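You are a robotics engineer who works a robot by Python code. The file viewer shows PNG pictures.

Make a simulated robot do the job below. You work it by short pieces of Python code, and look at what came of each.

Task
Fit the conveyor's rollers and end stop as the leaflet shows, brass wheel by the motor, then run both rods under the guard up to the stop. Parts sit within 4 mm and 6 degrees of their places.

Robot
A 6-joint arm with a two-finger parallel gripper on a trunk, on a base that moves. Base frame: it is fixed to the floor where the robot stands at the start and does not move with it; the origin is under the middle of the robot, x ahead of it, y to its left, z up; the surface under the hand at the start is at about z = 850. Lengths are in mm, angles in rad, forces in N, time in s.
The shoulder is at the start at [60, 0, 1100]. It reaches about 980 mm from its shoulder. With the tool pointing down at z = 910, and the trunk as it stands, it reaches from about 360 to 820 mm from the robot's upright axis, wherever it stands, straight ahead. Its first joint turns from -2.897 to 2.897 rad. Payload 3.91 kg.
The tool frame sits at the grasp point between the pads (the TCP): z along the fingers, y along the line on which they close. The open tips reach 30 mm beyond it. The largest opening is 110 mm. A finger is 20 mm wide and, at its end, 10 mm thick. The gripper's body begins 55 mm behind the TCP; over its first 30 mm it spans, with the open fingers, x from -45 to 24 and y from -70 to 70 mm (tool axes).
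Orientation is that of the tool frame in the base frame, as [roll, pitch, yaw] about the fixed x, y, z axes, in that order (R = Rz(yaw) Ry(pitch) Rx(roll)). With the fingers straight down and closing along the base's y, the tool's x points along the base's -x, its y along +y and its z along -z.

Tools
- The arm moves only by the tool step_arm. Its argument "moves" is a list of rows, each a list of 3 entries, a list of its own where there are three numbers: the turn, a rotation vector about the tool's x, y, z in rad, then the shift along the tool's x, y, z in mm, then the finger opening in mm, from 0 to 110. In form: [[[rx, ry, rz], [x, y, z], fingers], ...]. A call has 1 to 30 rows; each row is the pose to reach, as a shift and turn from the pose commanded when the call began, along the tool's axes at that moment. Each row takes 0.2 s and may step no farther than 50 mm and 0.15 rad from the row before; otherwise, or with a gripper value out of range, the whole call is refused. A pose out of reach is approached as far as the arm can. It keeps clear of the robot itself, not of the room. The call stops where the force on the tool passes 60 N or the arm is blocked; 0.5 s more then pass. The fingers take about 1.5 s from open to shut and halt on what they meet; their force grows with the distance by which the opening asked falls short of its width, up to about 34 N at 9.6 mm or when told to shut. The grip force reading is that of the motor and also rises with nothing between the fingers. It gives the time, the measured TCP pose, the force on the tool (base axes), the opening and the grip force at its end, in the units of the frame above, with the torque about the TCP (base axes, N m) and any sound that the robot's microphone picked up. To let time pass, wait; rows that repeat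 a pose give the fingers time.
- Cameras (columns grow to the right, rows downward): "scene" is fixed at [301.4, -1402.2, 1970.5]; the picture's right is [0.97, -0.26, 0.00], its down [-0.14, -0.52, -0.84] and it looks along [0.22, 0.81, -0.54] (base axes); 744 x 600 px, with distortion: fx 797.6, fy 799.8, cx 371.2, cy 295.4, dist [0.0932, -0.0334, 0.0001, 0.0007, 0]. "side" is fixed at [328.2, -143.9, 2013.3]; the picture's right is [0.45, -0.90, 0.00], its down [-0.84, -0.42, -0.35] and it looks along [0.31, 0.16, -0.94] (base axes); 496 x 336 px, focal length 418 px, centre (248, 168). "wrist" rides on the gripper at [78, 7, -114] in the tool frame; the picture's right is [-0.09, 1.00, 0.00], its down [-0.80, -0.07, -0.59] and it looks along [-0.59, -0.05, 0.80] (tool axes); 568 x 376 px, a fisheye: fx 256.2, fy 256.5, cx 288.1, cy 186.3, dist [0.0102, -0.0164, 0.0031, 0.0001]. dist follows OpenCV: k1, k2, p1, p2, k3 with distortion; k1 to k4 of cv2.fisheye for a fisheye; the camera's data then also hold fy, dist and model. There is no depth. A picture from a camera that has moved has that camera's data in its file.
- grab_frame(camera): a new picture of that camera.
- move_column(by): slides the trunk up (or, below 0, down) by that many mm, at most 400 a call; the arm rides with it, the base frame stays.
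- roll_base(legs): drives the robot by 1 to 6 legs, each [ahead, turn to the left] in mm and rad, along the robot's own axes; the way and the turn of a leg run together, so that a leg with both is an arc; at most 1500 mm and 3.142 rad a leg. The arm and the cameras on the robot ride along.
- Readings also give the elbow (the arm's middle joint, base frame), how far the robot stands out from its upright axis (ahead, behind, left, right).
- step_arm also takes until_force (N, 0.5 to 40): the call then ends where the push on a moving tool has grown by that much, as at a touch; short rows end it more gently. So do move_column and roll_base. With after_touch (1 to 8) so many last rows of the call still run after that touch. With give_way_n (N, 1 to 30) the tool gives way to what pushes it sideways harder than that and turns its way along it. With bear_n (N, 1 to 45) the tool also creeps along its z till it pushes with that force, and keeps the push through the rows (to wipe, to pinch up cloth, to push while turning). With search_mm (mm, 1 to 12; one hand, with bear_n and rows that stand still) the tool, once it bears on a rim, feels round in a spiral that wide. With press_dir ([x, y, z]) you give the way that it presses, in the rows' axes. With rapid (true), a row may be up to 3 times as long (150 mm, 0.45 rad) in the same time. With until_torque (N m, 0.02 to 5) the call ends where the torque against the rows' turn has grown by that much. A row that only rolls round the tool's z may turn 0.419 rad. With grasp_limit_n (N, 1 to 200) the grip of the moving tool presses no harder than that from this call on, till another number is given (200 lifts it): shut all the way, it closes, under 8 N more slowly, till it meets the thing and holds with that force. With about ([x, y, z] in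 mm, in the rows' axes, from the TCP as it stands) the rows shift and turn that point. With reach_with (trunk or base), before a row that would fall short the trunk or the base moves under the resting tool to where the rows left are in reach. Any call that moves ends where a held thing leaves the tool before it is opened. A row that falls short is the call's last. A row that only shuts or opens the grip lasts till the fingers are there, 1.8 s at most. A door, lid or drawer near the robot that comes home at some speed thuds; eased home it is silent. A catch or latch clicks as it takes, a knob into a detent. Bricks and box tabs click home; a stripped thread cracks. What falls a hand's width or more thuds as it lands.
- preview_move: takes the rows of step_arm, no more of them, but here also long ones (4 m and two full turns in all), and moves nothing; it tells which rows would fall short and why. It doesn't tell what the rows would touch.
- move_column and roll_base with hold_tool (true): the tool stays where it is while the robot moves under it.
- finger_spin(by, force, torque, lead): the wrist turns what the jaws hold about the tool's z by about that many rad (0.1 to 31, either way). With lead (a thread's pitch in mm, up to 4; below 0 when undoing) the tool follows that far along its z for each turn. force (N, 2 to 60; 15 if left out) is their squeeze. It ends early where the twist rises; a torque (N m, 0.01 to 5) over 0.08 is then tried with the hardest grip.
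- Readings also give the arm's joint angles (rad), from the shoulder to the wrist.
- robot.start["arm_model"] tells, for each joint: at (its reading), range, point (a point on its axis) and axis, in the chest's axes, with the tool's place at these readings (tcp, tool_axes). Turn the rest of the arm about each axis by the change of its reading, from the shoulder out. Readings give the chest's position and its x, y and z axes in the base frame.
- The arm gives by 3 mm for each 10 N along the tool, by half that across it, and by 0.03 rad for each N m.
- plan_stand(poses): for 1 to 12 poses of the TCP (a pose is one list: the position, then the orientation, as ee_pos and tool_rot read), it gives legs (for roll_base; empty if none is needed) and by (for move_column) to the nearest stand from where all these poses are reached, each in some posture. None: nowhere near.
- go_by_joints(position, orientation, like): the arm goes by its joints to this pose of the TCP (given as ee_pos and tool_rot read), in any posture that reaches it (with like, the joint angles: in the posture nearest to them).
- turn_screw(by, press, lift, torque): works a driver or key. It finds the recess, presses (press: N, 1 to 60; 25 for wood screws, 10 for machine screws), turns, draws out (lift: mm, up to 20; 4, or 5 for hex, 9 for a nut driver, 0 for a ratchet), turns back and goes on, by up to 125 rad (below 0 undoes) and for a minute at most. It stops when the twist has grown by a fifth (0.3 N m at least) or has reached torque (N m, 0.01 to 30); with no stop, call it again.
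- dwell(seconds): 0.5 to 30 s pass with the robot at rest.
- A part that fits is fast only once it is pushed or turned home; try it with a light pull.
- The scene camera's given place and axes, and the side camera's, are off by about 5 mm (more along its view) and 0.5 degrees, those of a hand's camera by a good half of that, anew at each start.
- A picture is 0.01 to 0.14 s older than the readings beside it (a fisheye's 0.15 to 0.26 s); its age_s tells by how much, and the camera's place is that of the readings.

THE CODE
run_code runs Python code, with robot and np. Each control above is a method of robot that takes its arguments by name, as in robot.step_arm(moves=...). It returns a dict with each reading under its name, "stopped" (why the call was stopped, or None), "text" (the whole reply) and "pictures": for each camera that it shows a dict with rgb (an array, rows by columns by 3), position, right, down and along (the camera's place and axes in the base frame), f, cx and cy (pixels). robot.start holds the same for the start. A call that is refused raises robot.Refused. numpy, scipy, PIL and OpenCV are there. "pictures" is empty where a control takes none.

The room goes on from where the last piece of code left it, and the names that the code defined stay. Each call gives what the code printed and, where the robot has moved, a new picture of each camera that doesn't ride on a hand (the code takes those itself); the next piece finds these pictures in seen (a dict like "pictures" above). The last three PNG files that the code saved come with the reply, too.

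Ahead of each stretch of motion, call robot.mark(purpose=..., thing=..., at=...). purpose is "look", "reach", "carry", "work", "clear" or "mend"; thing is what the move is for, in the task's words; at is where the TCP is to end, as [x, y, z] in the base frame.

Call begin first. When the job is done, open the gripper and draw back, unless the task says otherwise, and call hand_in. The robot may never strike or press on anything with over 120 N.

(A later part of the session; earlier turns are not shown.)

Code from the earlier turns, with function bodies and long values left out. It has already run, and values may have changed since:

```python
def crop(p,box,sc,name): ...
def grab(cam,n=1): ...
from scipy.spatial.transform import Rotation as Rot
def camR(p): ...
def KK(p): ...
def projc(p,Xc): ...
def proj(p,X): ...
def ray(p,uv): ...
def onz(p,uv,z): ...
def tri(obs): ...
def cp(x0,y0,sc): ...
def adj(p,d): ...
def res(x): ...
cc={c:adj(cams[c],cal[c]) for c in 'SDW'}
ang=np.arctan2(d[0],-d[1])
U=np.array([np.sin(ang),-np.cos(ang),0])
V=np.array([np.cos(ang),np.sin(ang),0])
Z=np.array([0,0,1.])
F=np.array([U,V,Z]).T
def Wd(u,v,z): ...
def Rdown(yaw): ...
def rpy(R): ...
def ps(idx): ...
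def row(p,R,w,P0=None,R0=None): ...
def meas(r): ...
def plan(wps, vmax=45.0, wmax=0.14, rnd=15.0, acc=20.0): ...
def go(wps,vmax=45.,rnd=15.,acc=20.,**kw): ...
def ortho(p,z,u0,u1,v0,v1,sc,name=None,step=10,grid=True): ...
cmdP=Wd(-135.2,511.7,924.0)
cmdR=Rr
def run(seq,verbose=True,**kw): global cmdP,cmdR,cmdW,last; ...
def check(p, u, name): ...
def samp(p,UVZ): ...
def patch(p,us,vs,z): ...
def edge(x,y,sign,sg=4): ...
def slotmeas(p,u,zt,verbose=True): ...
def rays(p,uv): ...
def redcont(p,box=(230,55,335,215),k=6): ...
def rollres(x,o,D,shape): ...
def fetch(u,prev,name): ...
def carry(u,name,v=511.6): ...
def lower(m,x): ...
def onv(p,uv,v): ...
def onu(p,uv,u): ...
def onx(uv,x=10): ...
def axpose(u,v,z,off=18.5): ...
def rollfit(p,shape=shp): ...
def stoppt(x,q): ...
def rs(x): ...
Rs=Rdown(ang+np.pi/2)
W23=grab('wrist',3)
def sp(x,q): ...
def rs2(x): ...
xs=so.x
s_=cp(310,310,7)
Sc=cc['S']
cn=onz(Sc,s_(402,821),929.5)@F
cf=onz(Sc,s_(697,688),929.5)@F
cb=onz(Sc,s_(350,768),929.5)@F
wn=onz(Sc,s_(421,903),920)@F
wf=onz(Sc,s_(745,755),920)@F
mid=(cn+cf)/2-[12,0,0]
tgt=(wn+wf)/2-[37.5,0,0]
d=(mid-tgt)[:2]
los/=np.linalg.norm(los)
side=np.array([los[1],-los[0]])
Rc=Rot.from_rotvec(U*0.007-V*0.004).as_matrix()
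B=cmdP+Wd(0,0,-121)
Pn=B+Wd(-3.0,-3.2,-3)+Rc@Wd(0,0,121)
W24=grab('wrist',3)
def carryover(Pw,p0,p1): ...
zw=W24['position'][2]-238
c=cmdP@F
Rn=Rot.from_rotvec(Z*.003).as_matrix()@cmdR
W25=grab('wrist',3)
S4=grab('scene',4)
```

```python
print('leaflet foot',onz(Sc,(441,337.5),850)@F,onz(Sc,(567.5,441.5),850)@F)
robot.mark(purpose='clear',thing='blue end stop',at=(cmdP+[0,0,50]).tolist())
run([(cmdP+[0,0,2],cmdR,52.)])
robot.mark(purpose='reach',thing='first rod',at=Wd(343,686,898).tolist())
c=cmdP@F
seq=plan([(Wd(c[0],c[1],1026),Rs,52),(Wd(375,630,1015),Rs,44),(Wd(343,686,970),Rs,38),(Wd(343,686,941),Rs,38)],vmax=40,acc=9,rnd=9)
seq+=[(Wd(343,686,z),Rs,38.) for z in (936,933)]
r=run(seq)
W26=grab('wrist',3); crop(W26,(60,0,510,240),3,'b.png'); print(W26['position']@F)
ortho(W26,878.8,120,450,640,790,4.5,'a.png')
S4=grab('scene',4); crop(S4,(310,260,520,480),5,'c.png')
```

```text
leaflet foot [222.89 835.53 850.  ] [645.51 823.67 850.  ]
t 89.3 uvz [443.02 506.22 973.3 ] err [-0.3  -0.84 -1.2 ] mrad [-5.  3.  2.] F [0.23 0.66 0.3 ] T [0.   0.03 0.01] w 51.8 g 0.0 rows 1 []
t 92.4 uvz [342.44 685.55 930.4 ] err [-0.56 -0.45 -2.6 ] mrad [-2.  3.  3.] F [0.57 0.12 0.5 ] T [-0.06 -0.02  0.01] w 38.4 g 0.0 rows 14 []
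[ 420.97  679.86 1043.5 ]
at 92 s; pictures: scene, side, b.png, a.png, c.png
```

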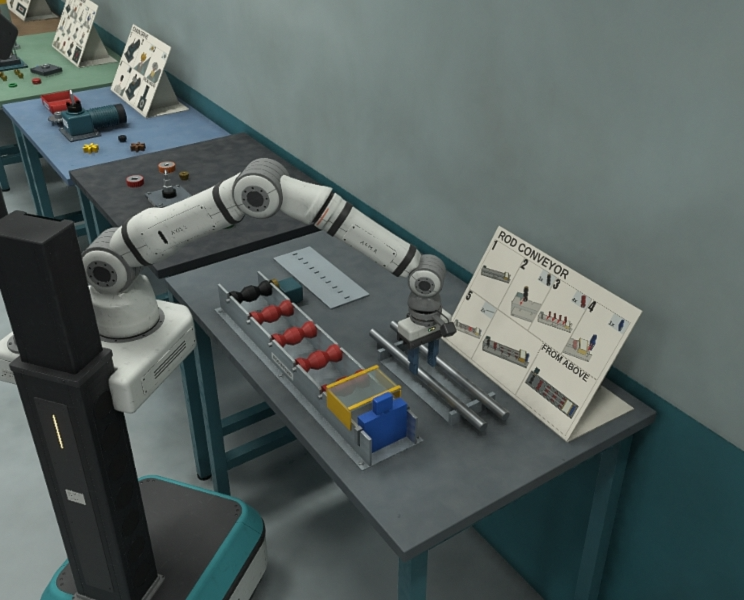

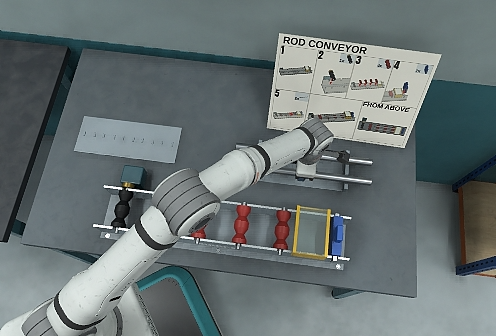

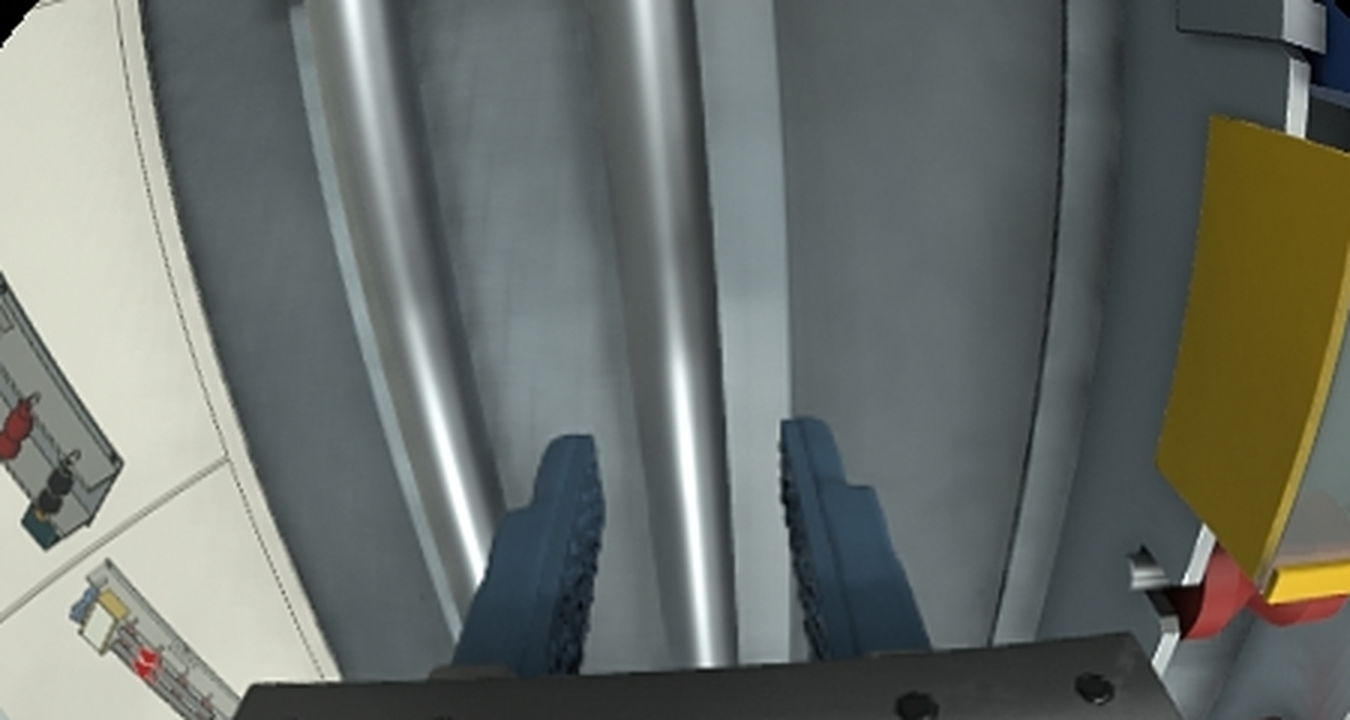

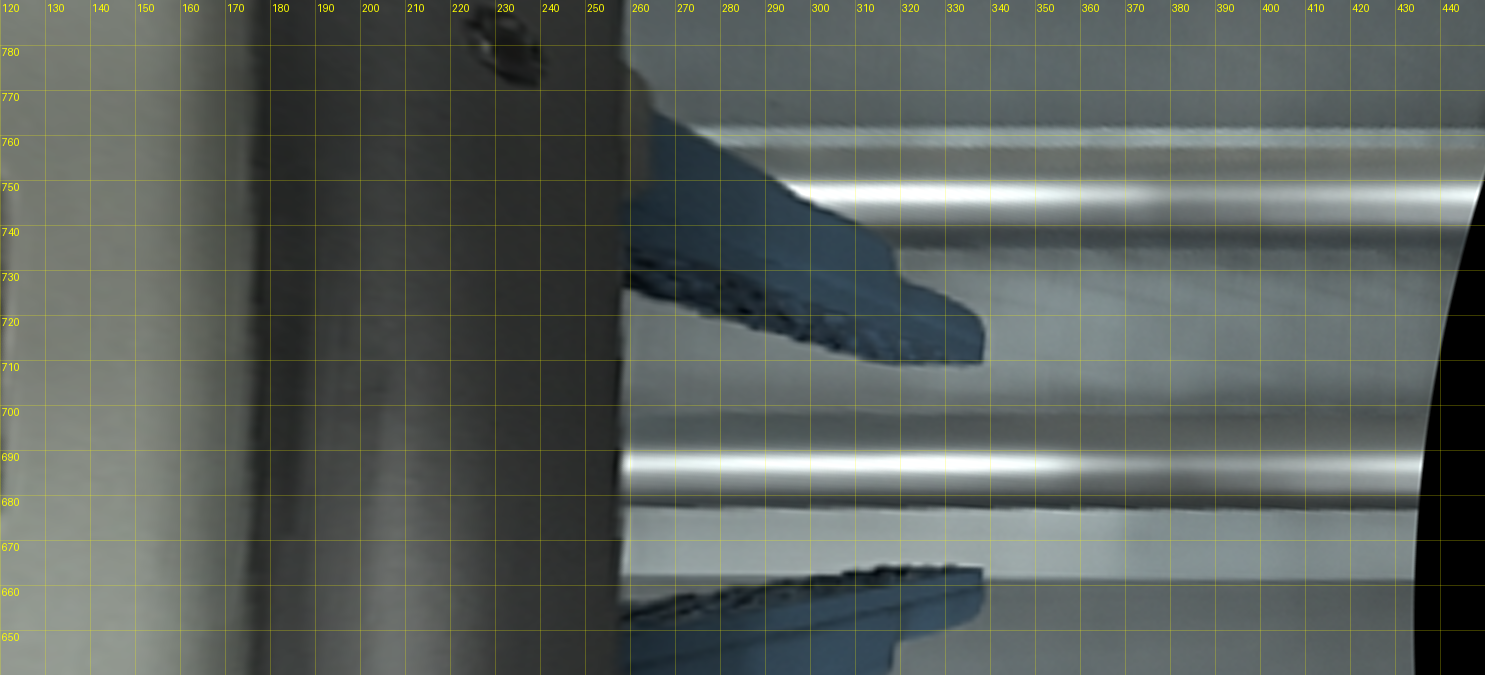

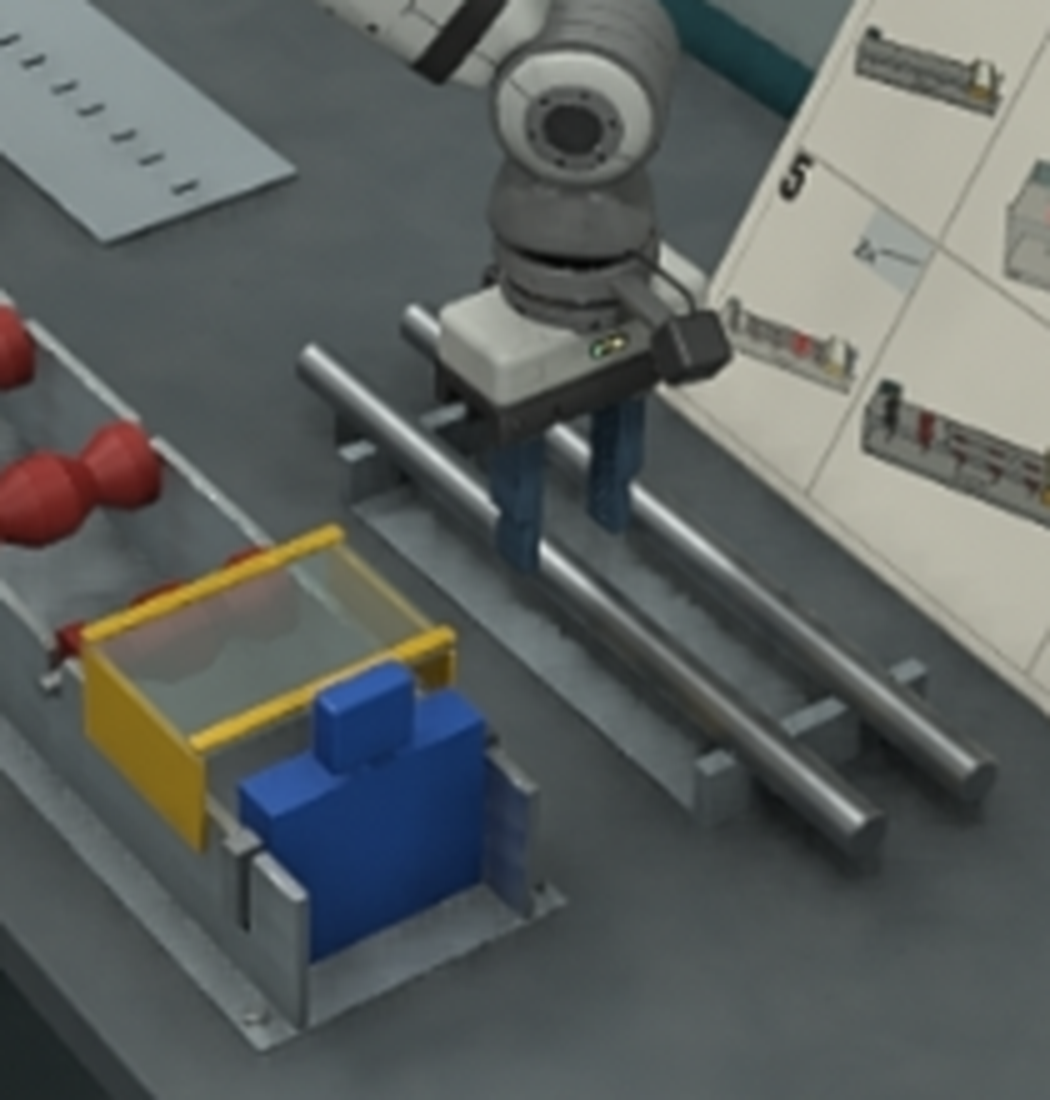

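```python
Rg=Rdown(ang+np.pi/2-.004)
r=go([(Wd(343,687.8,920),Rg,38),(Wd(343,687.8,899.5),Rg,38)],vmax=20,acc=10,rnd=4)
assert not r['stopped'] and np.linalg.norm(r['force'])<4
r=run([(cmdP,cmdR,9.)])
W27=grab('wrist',3); crop(W27,(60,0,510,240),3,'b.png'); print(W27['position']@F)
S6=grab('scene',4); crop(S6,(350,290,520,450),7,'c.png')
```

```text
t 93.6 uvz [341.79 686.73 896.  ] err [-1.21 -1.07 -3.5 ] mrad [-2.  2. -1.] F [-0.35 -0.09 -0.7 ] T [ 0.02  0.03 -0.02] w 38.4 g 0.1 rows 4 []
t 94.4 uvz [342.39 687.26 898.  ] err [-0.61 -0.54 -1.5 ] mrad [-2.  2.  0.] F [0.81 2.36 0.7 ] T [ 0.01 -0.01  0.03] w 21.6 g 34.0 rows 1 ['mean force: [0.63, 0.09, 0.15]']
[ 420.86  681.7  1011.5 ]
at 94 s; pictures: scene, side, b.png, c.png
```

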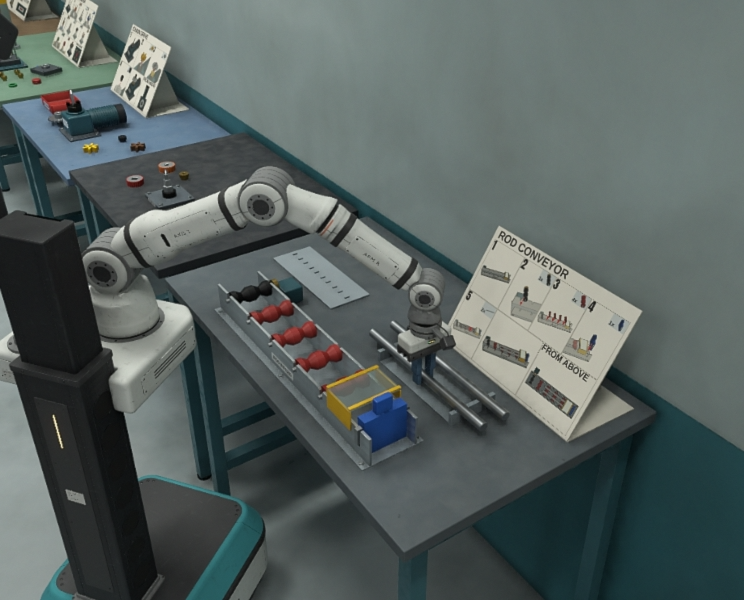

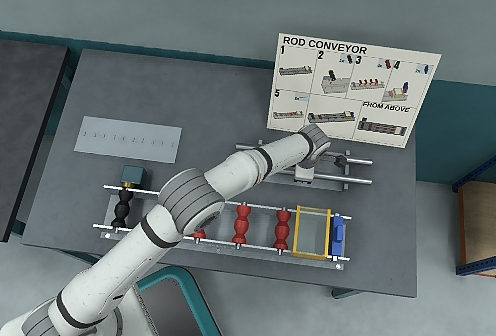

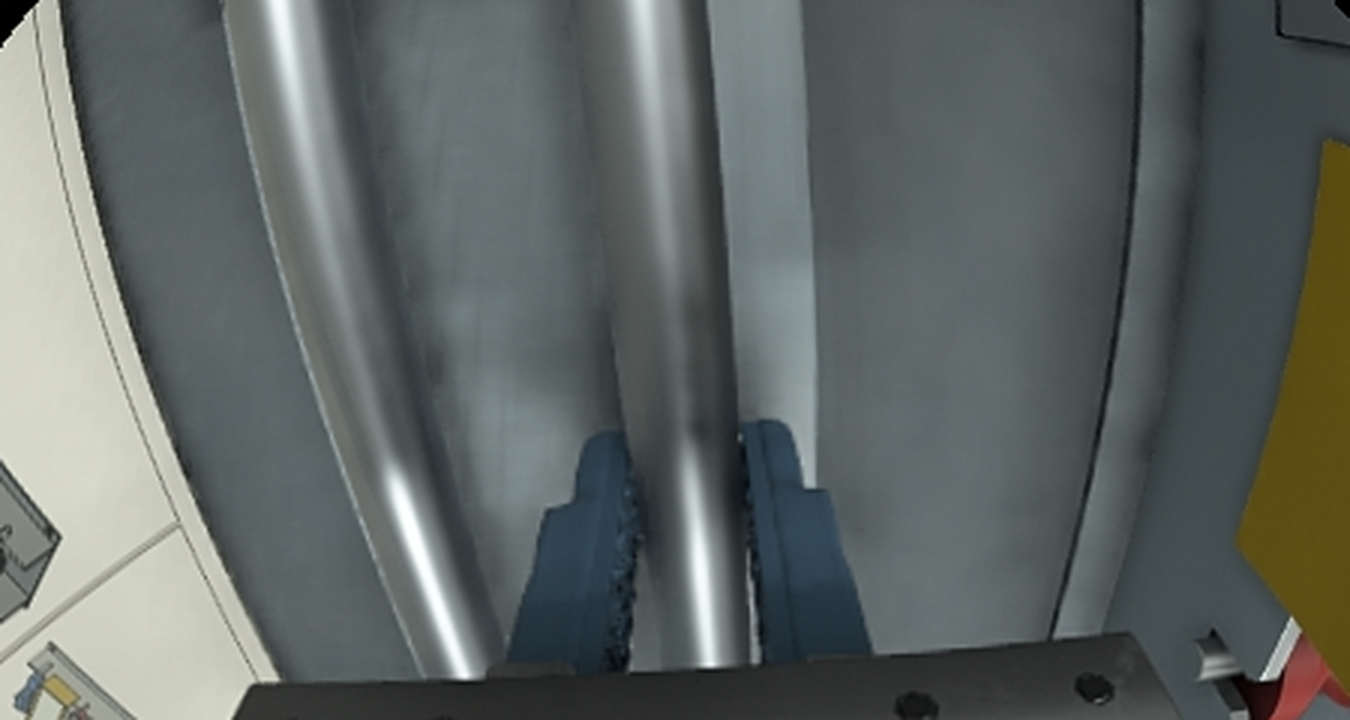

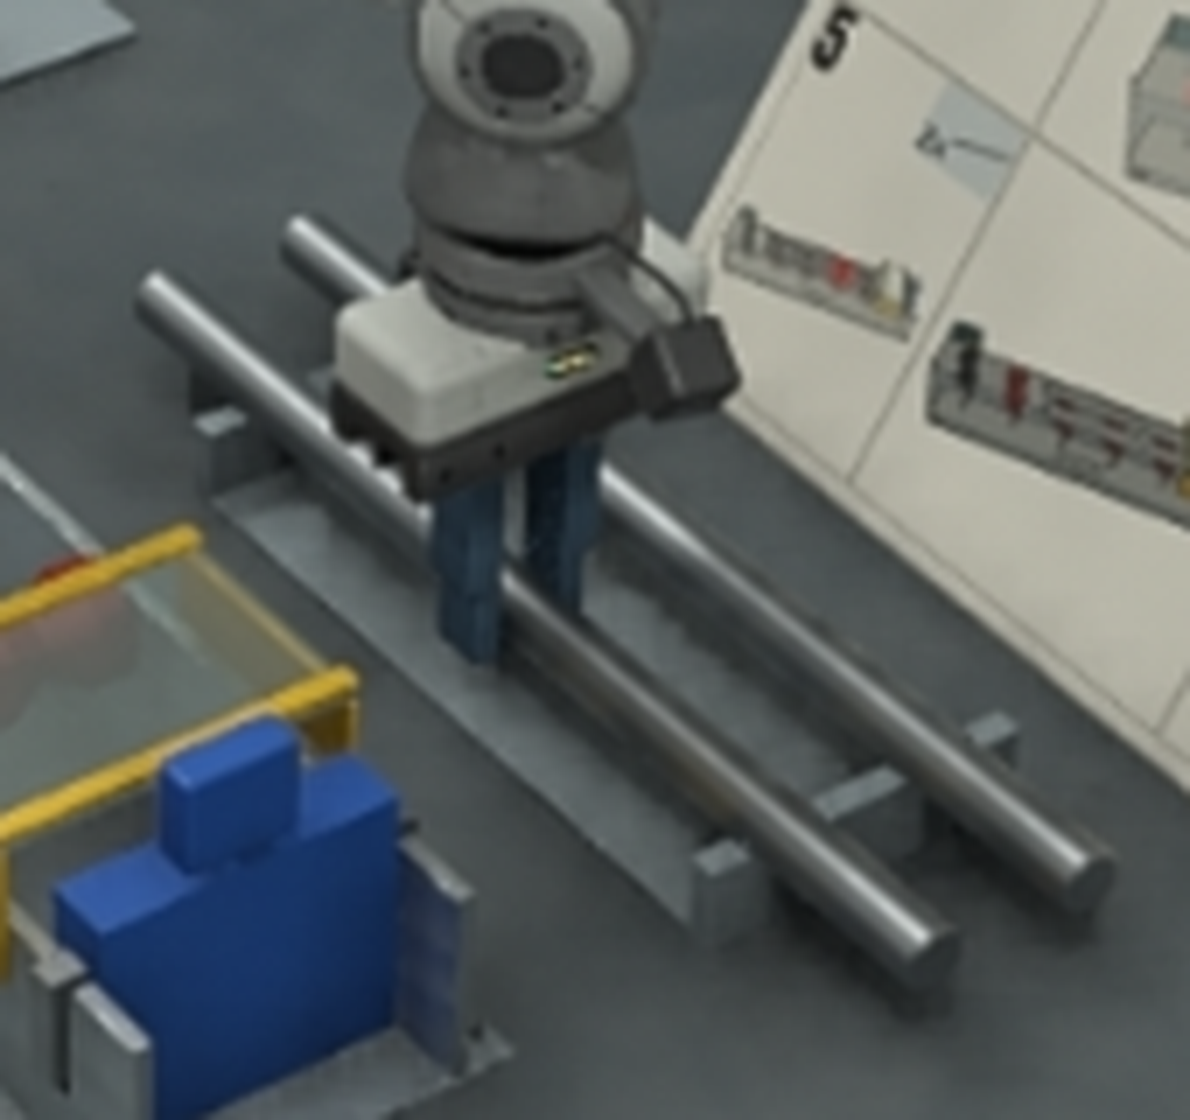

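```python
robot.mark(purpose='carry',thing='first rod',at=Wd(117,484.2,948).tolist())
seq=plan([(Wd(343,687.8,965),Rg,9),(Wd(290,640,1018),Rg,9),(Wd(116,484.2,1018),Rg,9),(Wd(116,484.2,996),Rg,9)],vmax=38,acc=9,rnd=10)
seq+=[(Wd(116,484.2,z),Rg,9.) for z in (992,989)]
r=run(seq)
W28=grab('wrist',3); print(W28['position']@F)
ortho(W28,904.5,-60,230,430,590,5,'a.png')
S7=grab('scene',4); crop(S7,(210,250,430,470),5.5,'c.png')
D7=grab('side',4); crop(D7,(100,170,370,290),5.5,'b.png')
```

```text
t 98.1 uvz [115.19 483.34 987.7 ] err [-0.81 -0.86 -1.3 ] mrad [-4.  4. -1.] F [  0.38  -0.13 -11.5 ] T [-0.01  0.03  0.01] w 21.5 g 34.5 rows 17 []
[ 195.02  477.42 1101.4 ]
at 98 s; pictures: scene, side, a.png, c.png, b.png
```

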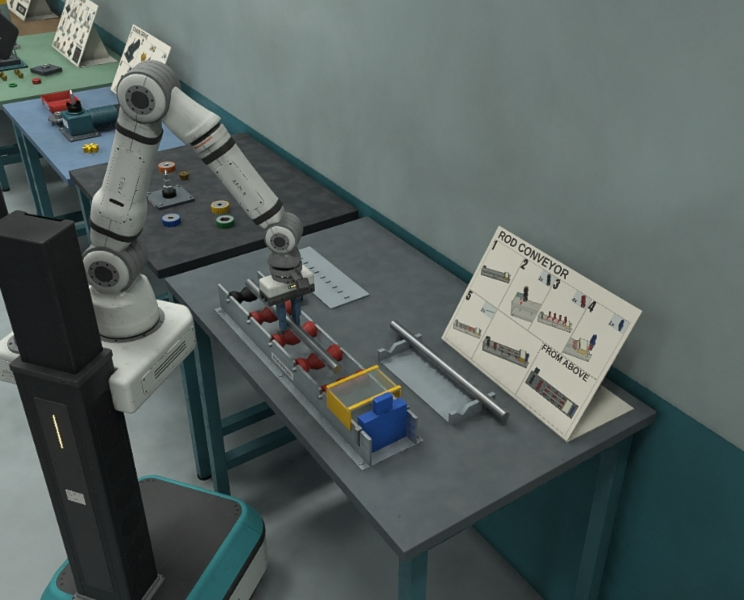

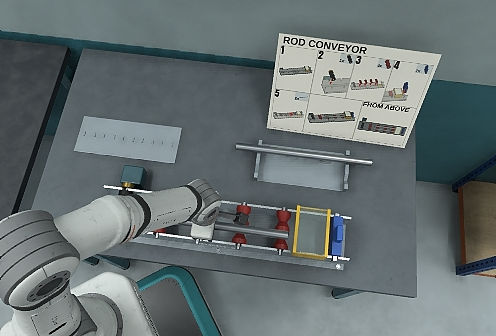

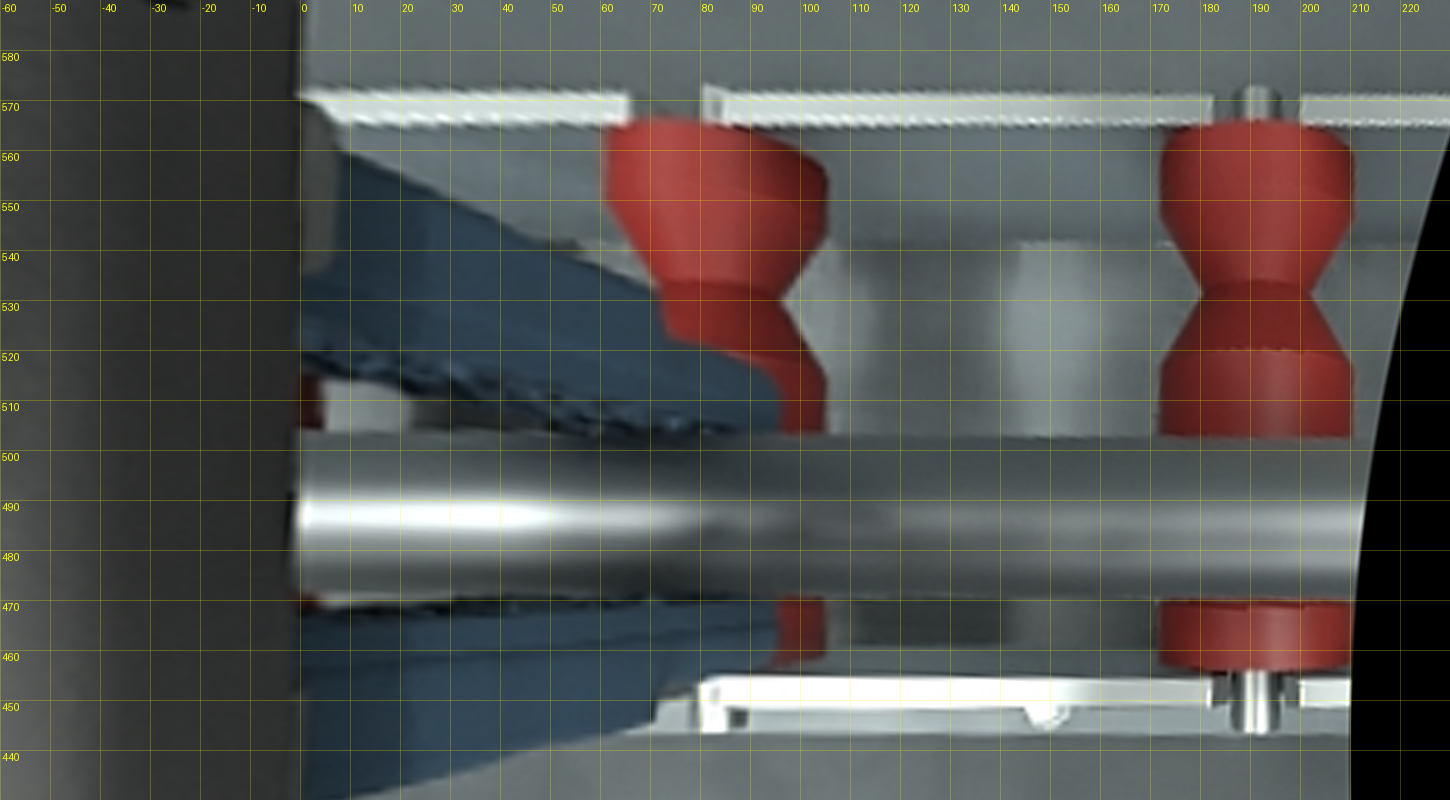

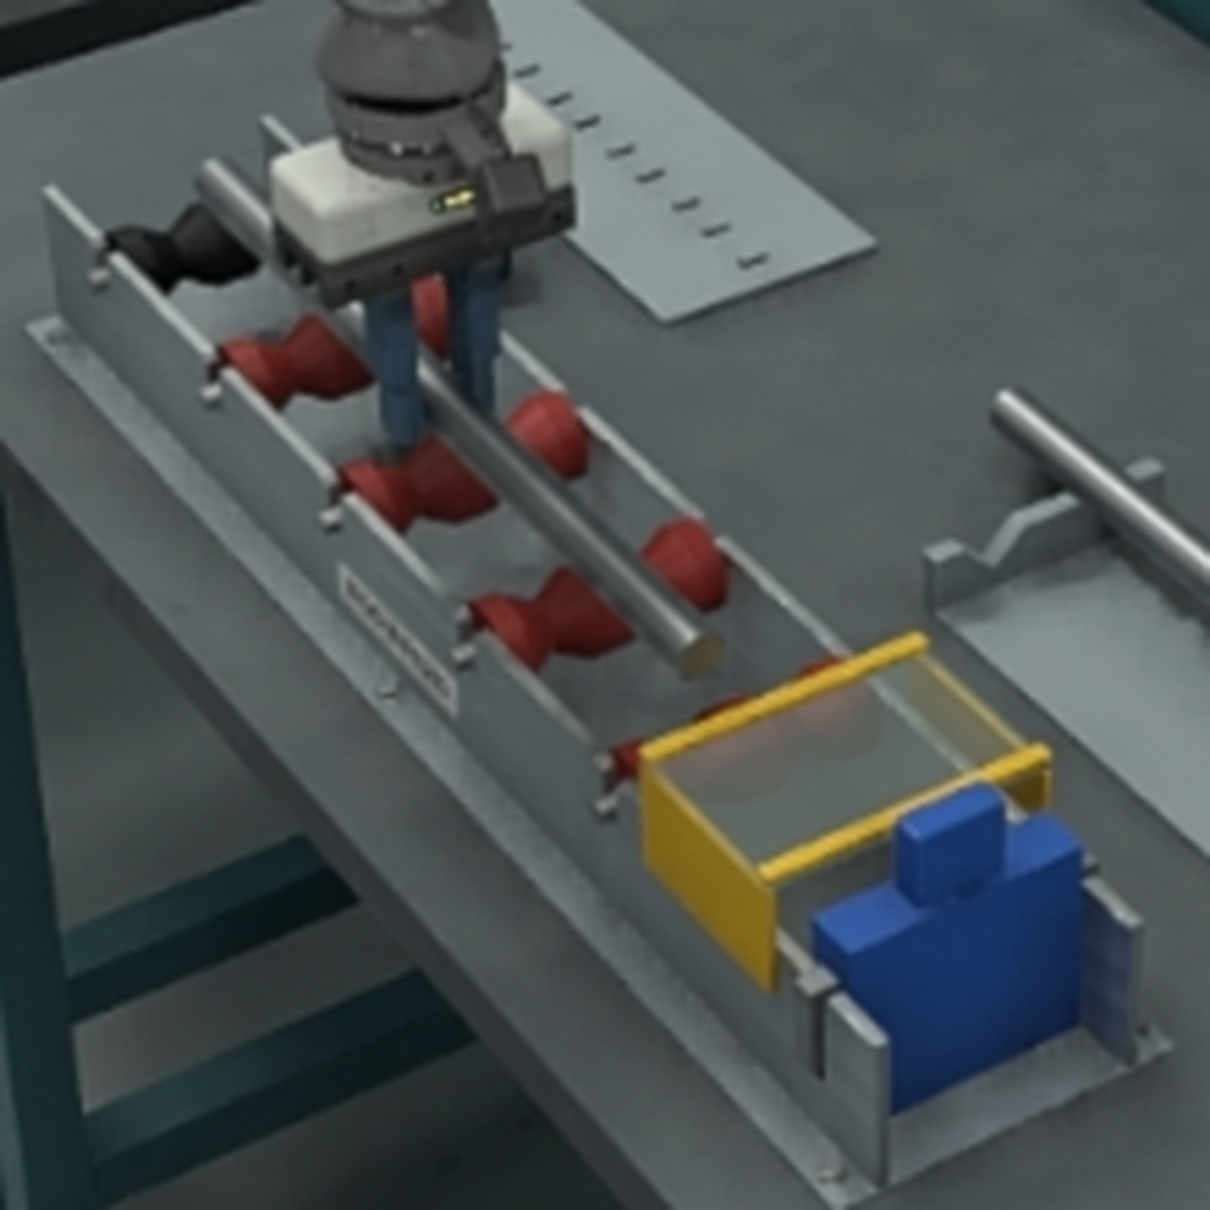

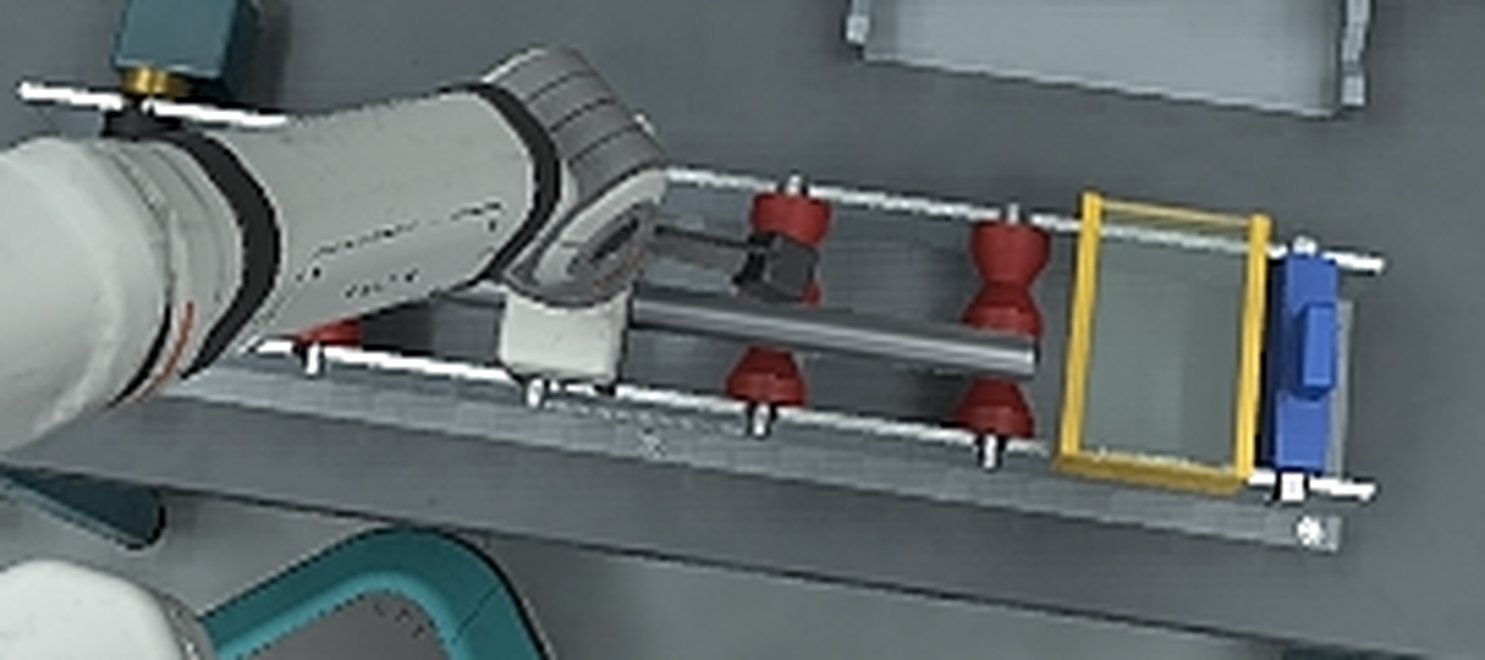

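```python
r=run([(Wd(119,484.4,z),Rg,9.) for z in (980,968,956,950,946.5)],until_force=13)
W29=grab('wrist',2); crop(W29,(60,0,510,240),3,'b.png')
S7=grab('scene',4); crop(S7,(210,250,430,470),5.5,'c.png')
```

```text
t 100.4 uvz [118.07 482.77 946.  ] err [-0.93 -1.63 -0.5 ] mrad [-2.  0. -1.] F [  0.03  -0.22 -10.8 ] T [-0.03 -0.08 -0.01] w 21.5 g 33.8 rows 5 []
at 100 s; pictures: scene, side, b.png, c.png
```

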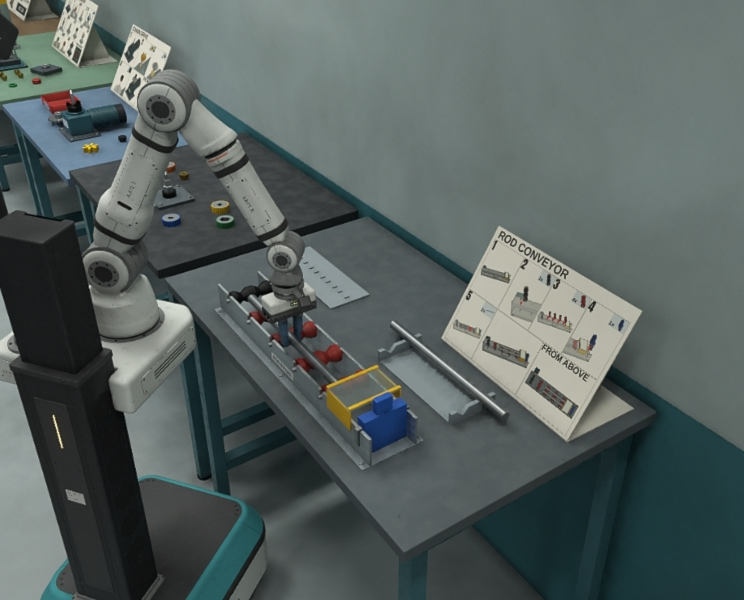

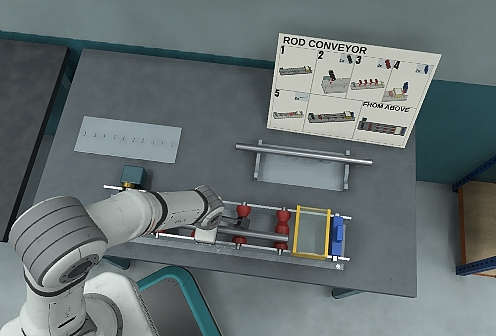

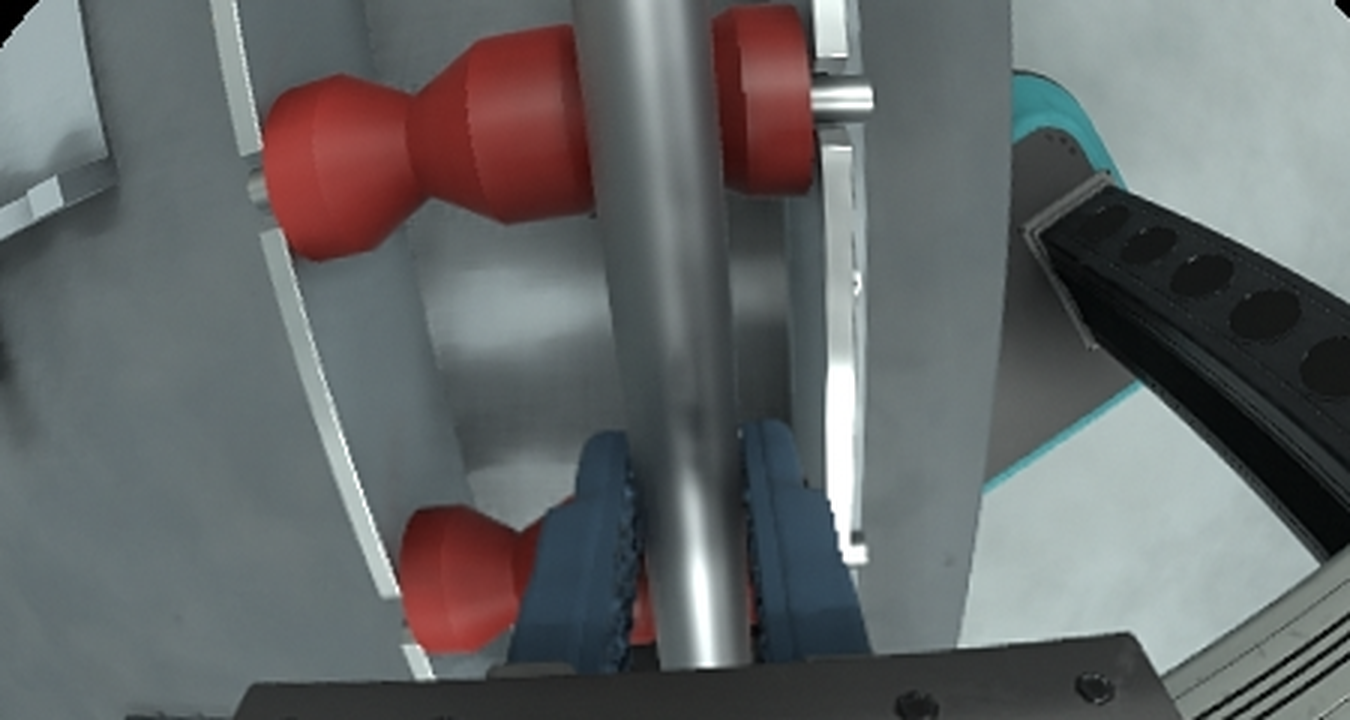

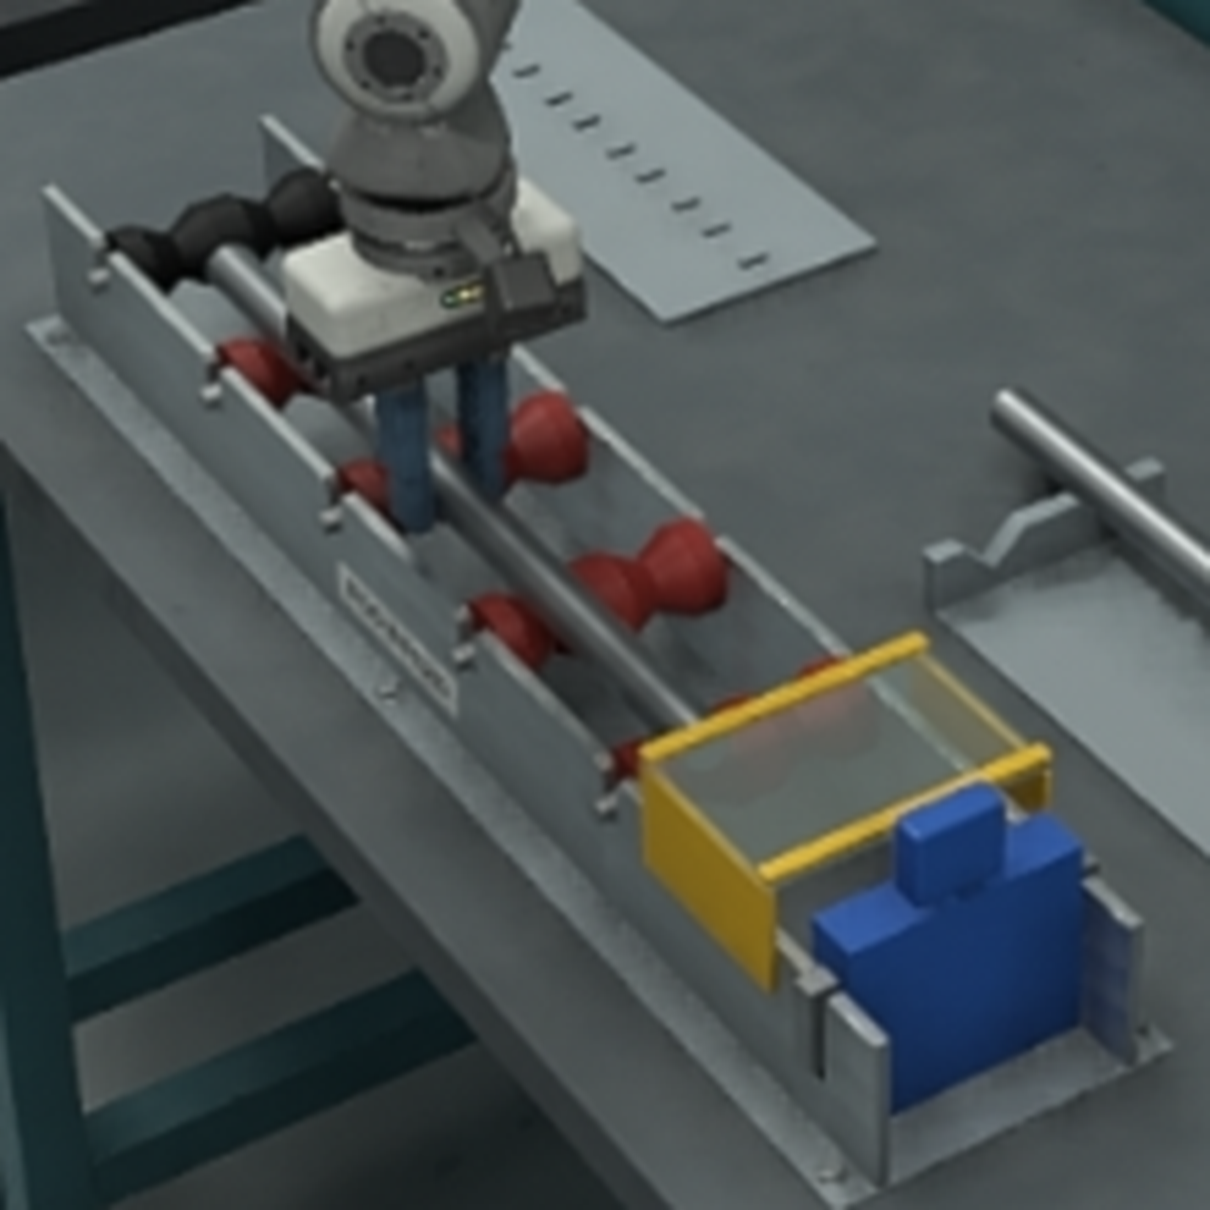

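```python
r=run([(Wd(119,484.6,z),Rg,9.) for z in (944,942)],until_force=12)
```

```text
t 101.0 uvz [118.33 484.16 947.1 ] err [-0.67 -0.44  5.1 ] mrad [-2.  1. -4.] F [-0.26 -3.51 -0.5 ] T [-0.02 -0.13 -0.03] w 21.5 g 33.9 rows 2 []
at 101 s; pictures: scene, side
```

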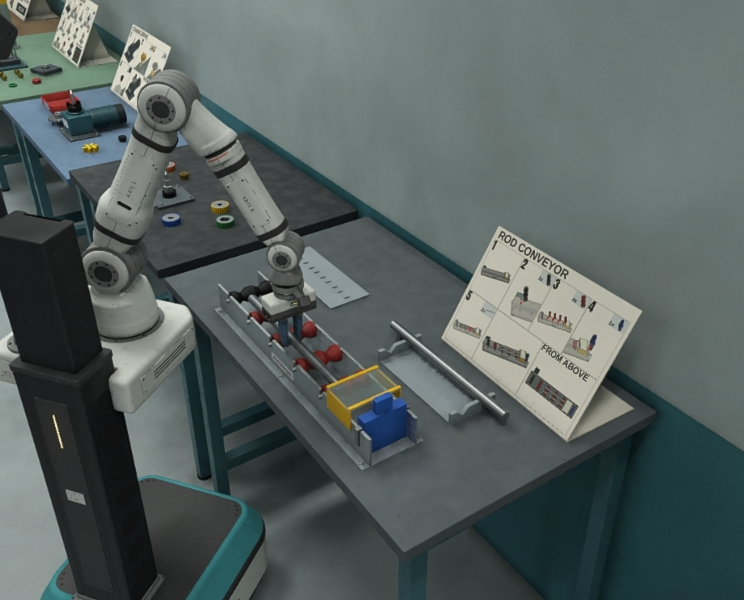

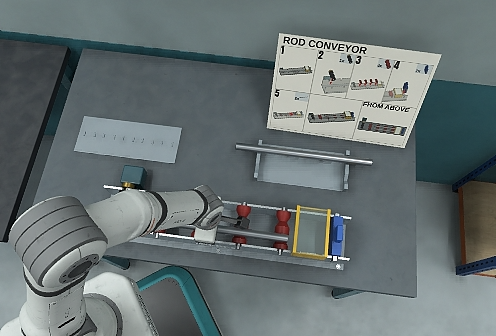

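```python
robot.mark(purpose='clear',thing='first rod',at=Wd(119,484.4,995).tolist())
run([(cmdP,cmdR,30.)])
robot.mark(purpose='reach',thing='second rod',at=Wd(344,747.8,898).tolist())
r=go([(Wd(119,484.6,998),Rg,30),(Wd(344,747.8,965),Rg,38),(Wd(344,747.8,899.5),Rg,38)],vmax=42,acc=9,rnd=12)
W30=grab('wrist',2); print(W30['position']@F); ortho(W30,877,250,450,700,800,7,'a.png')
S7=grab('scene',4); crop(S7,(210,250,520,470),4.5,'c.png')
crop(W30,(0,0,400,376),3,'b.png')
```

```text
t 102.3 uvz [118.4  484.98 946.5 ] err [-0.6   0.38  4.5 ] mrad [-2.  1. -4.] F [-0.34  1.17 -0.1 ] T [ 0.02 -0.03 -0.01] w 29.5 g 0.0 rows 1 ['mean force: [-0.32, -0.01, -3.04]']
t 105.9 uvz [343.42 746.13 897.3 ] err [-0.58 -1.67 -2.2 ] mrad [-3.  2. -4.] F [-0.19 -0.25  1.1 ] T [-0.02 -0.03  0.02] w 38.8 g 0.0 rows 16 []
[ 423.38  740.91 1010.7 ]
at 106 s; pictures: scene, side, a.png, c.png, b.png
```

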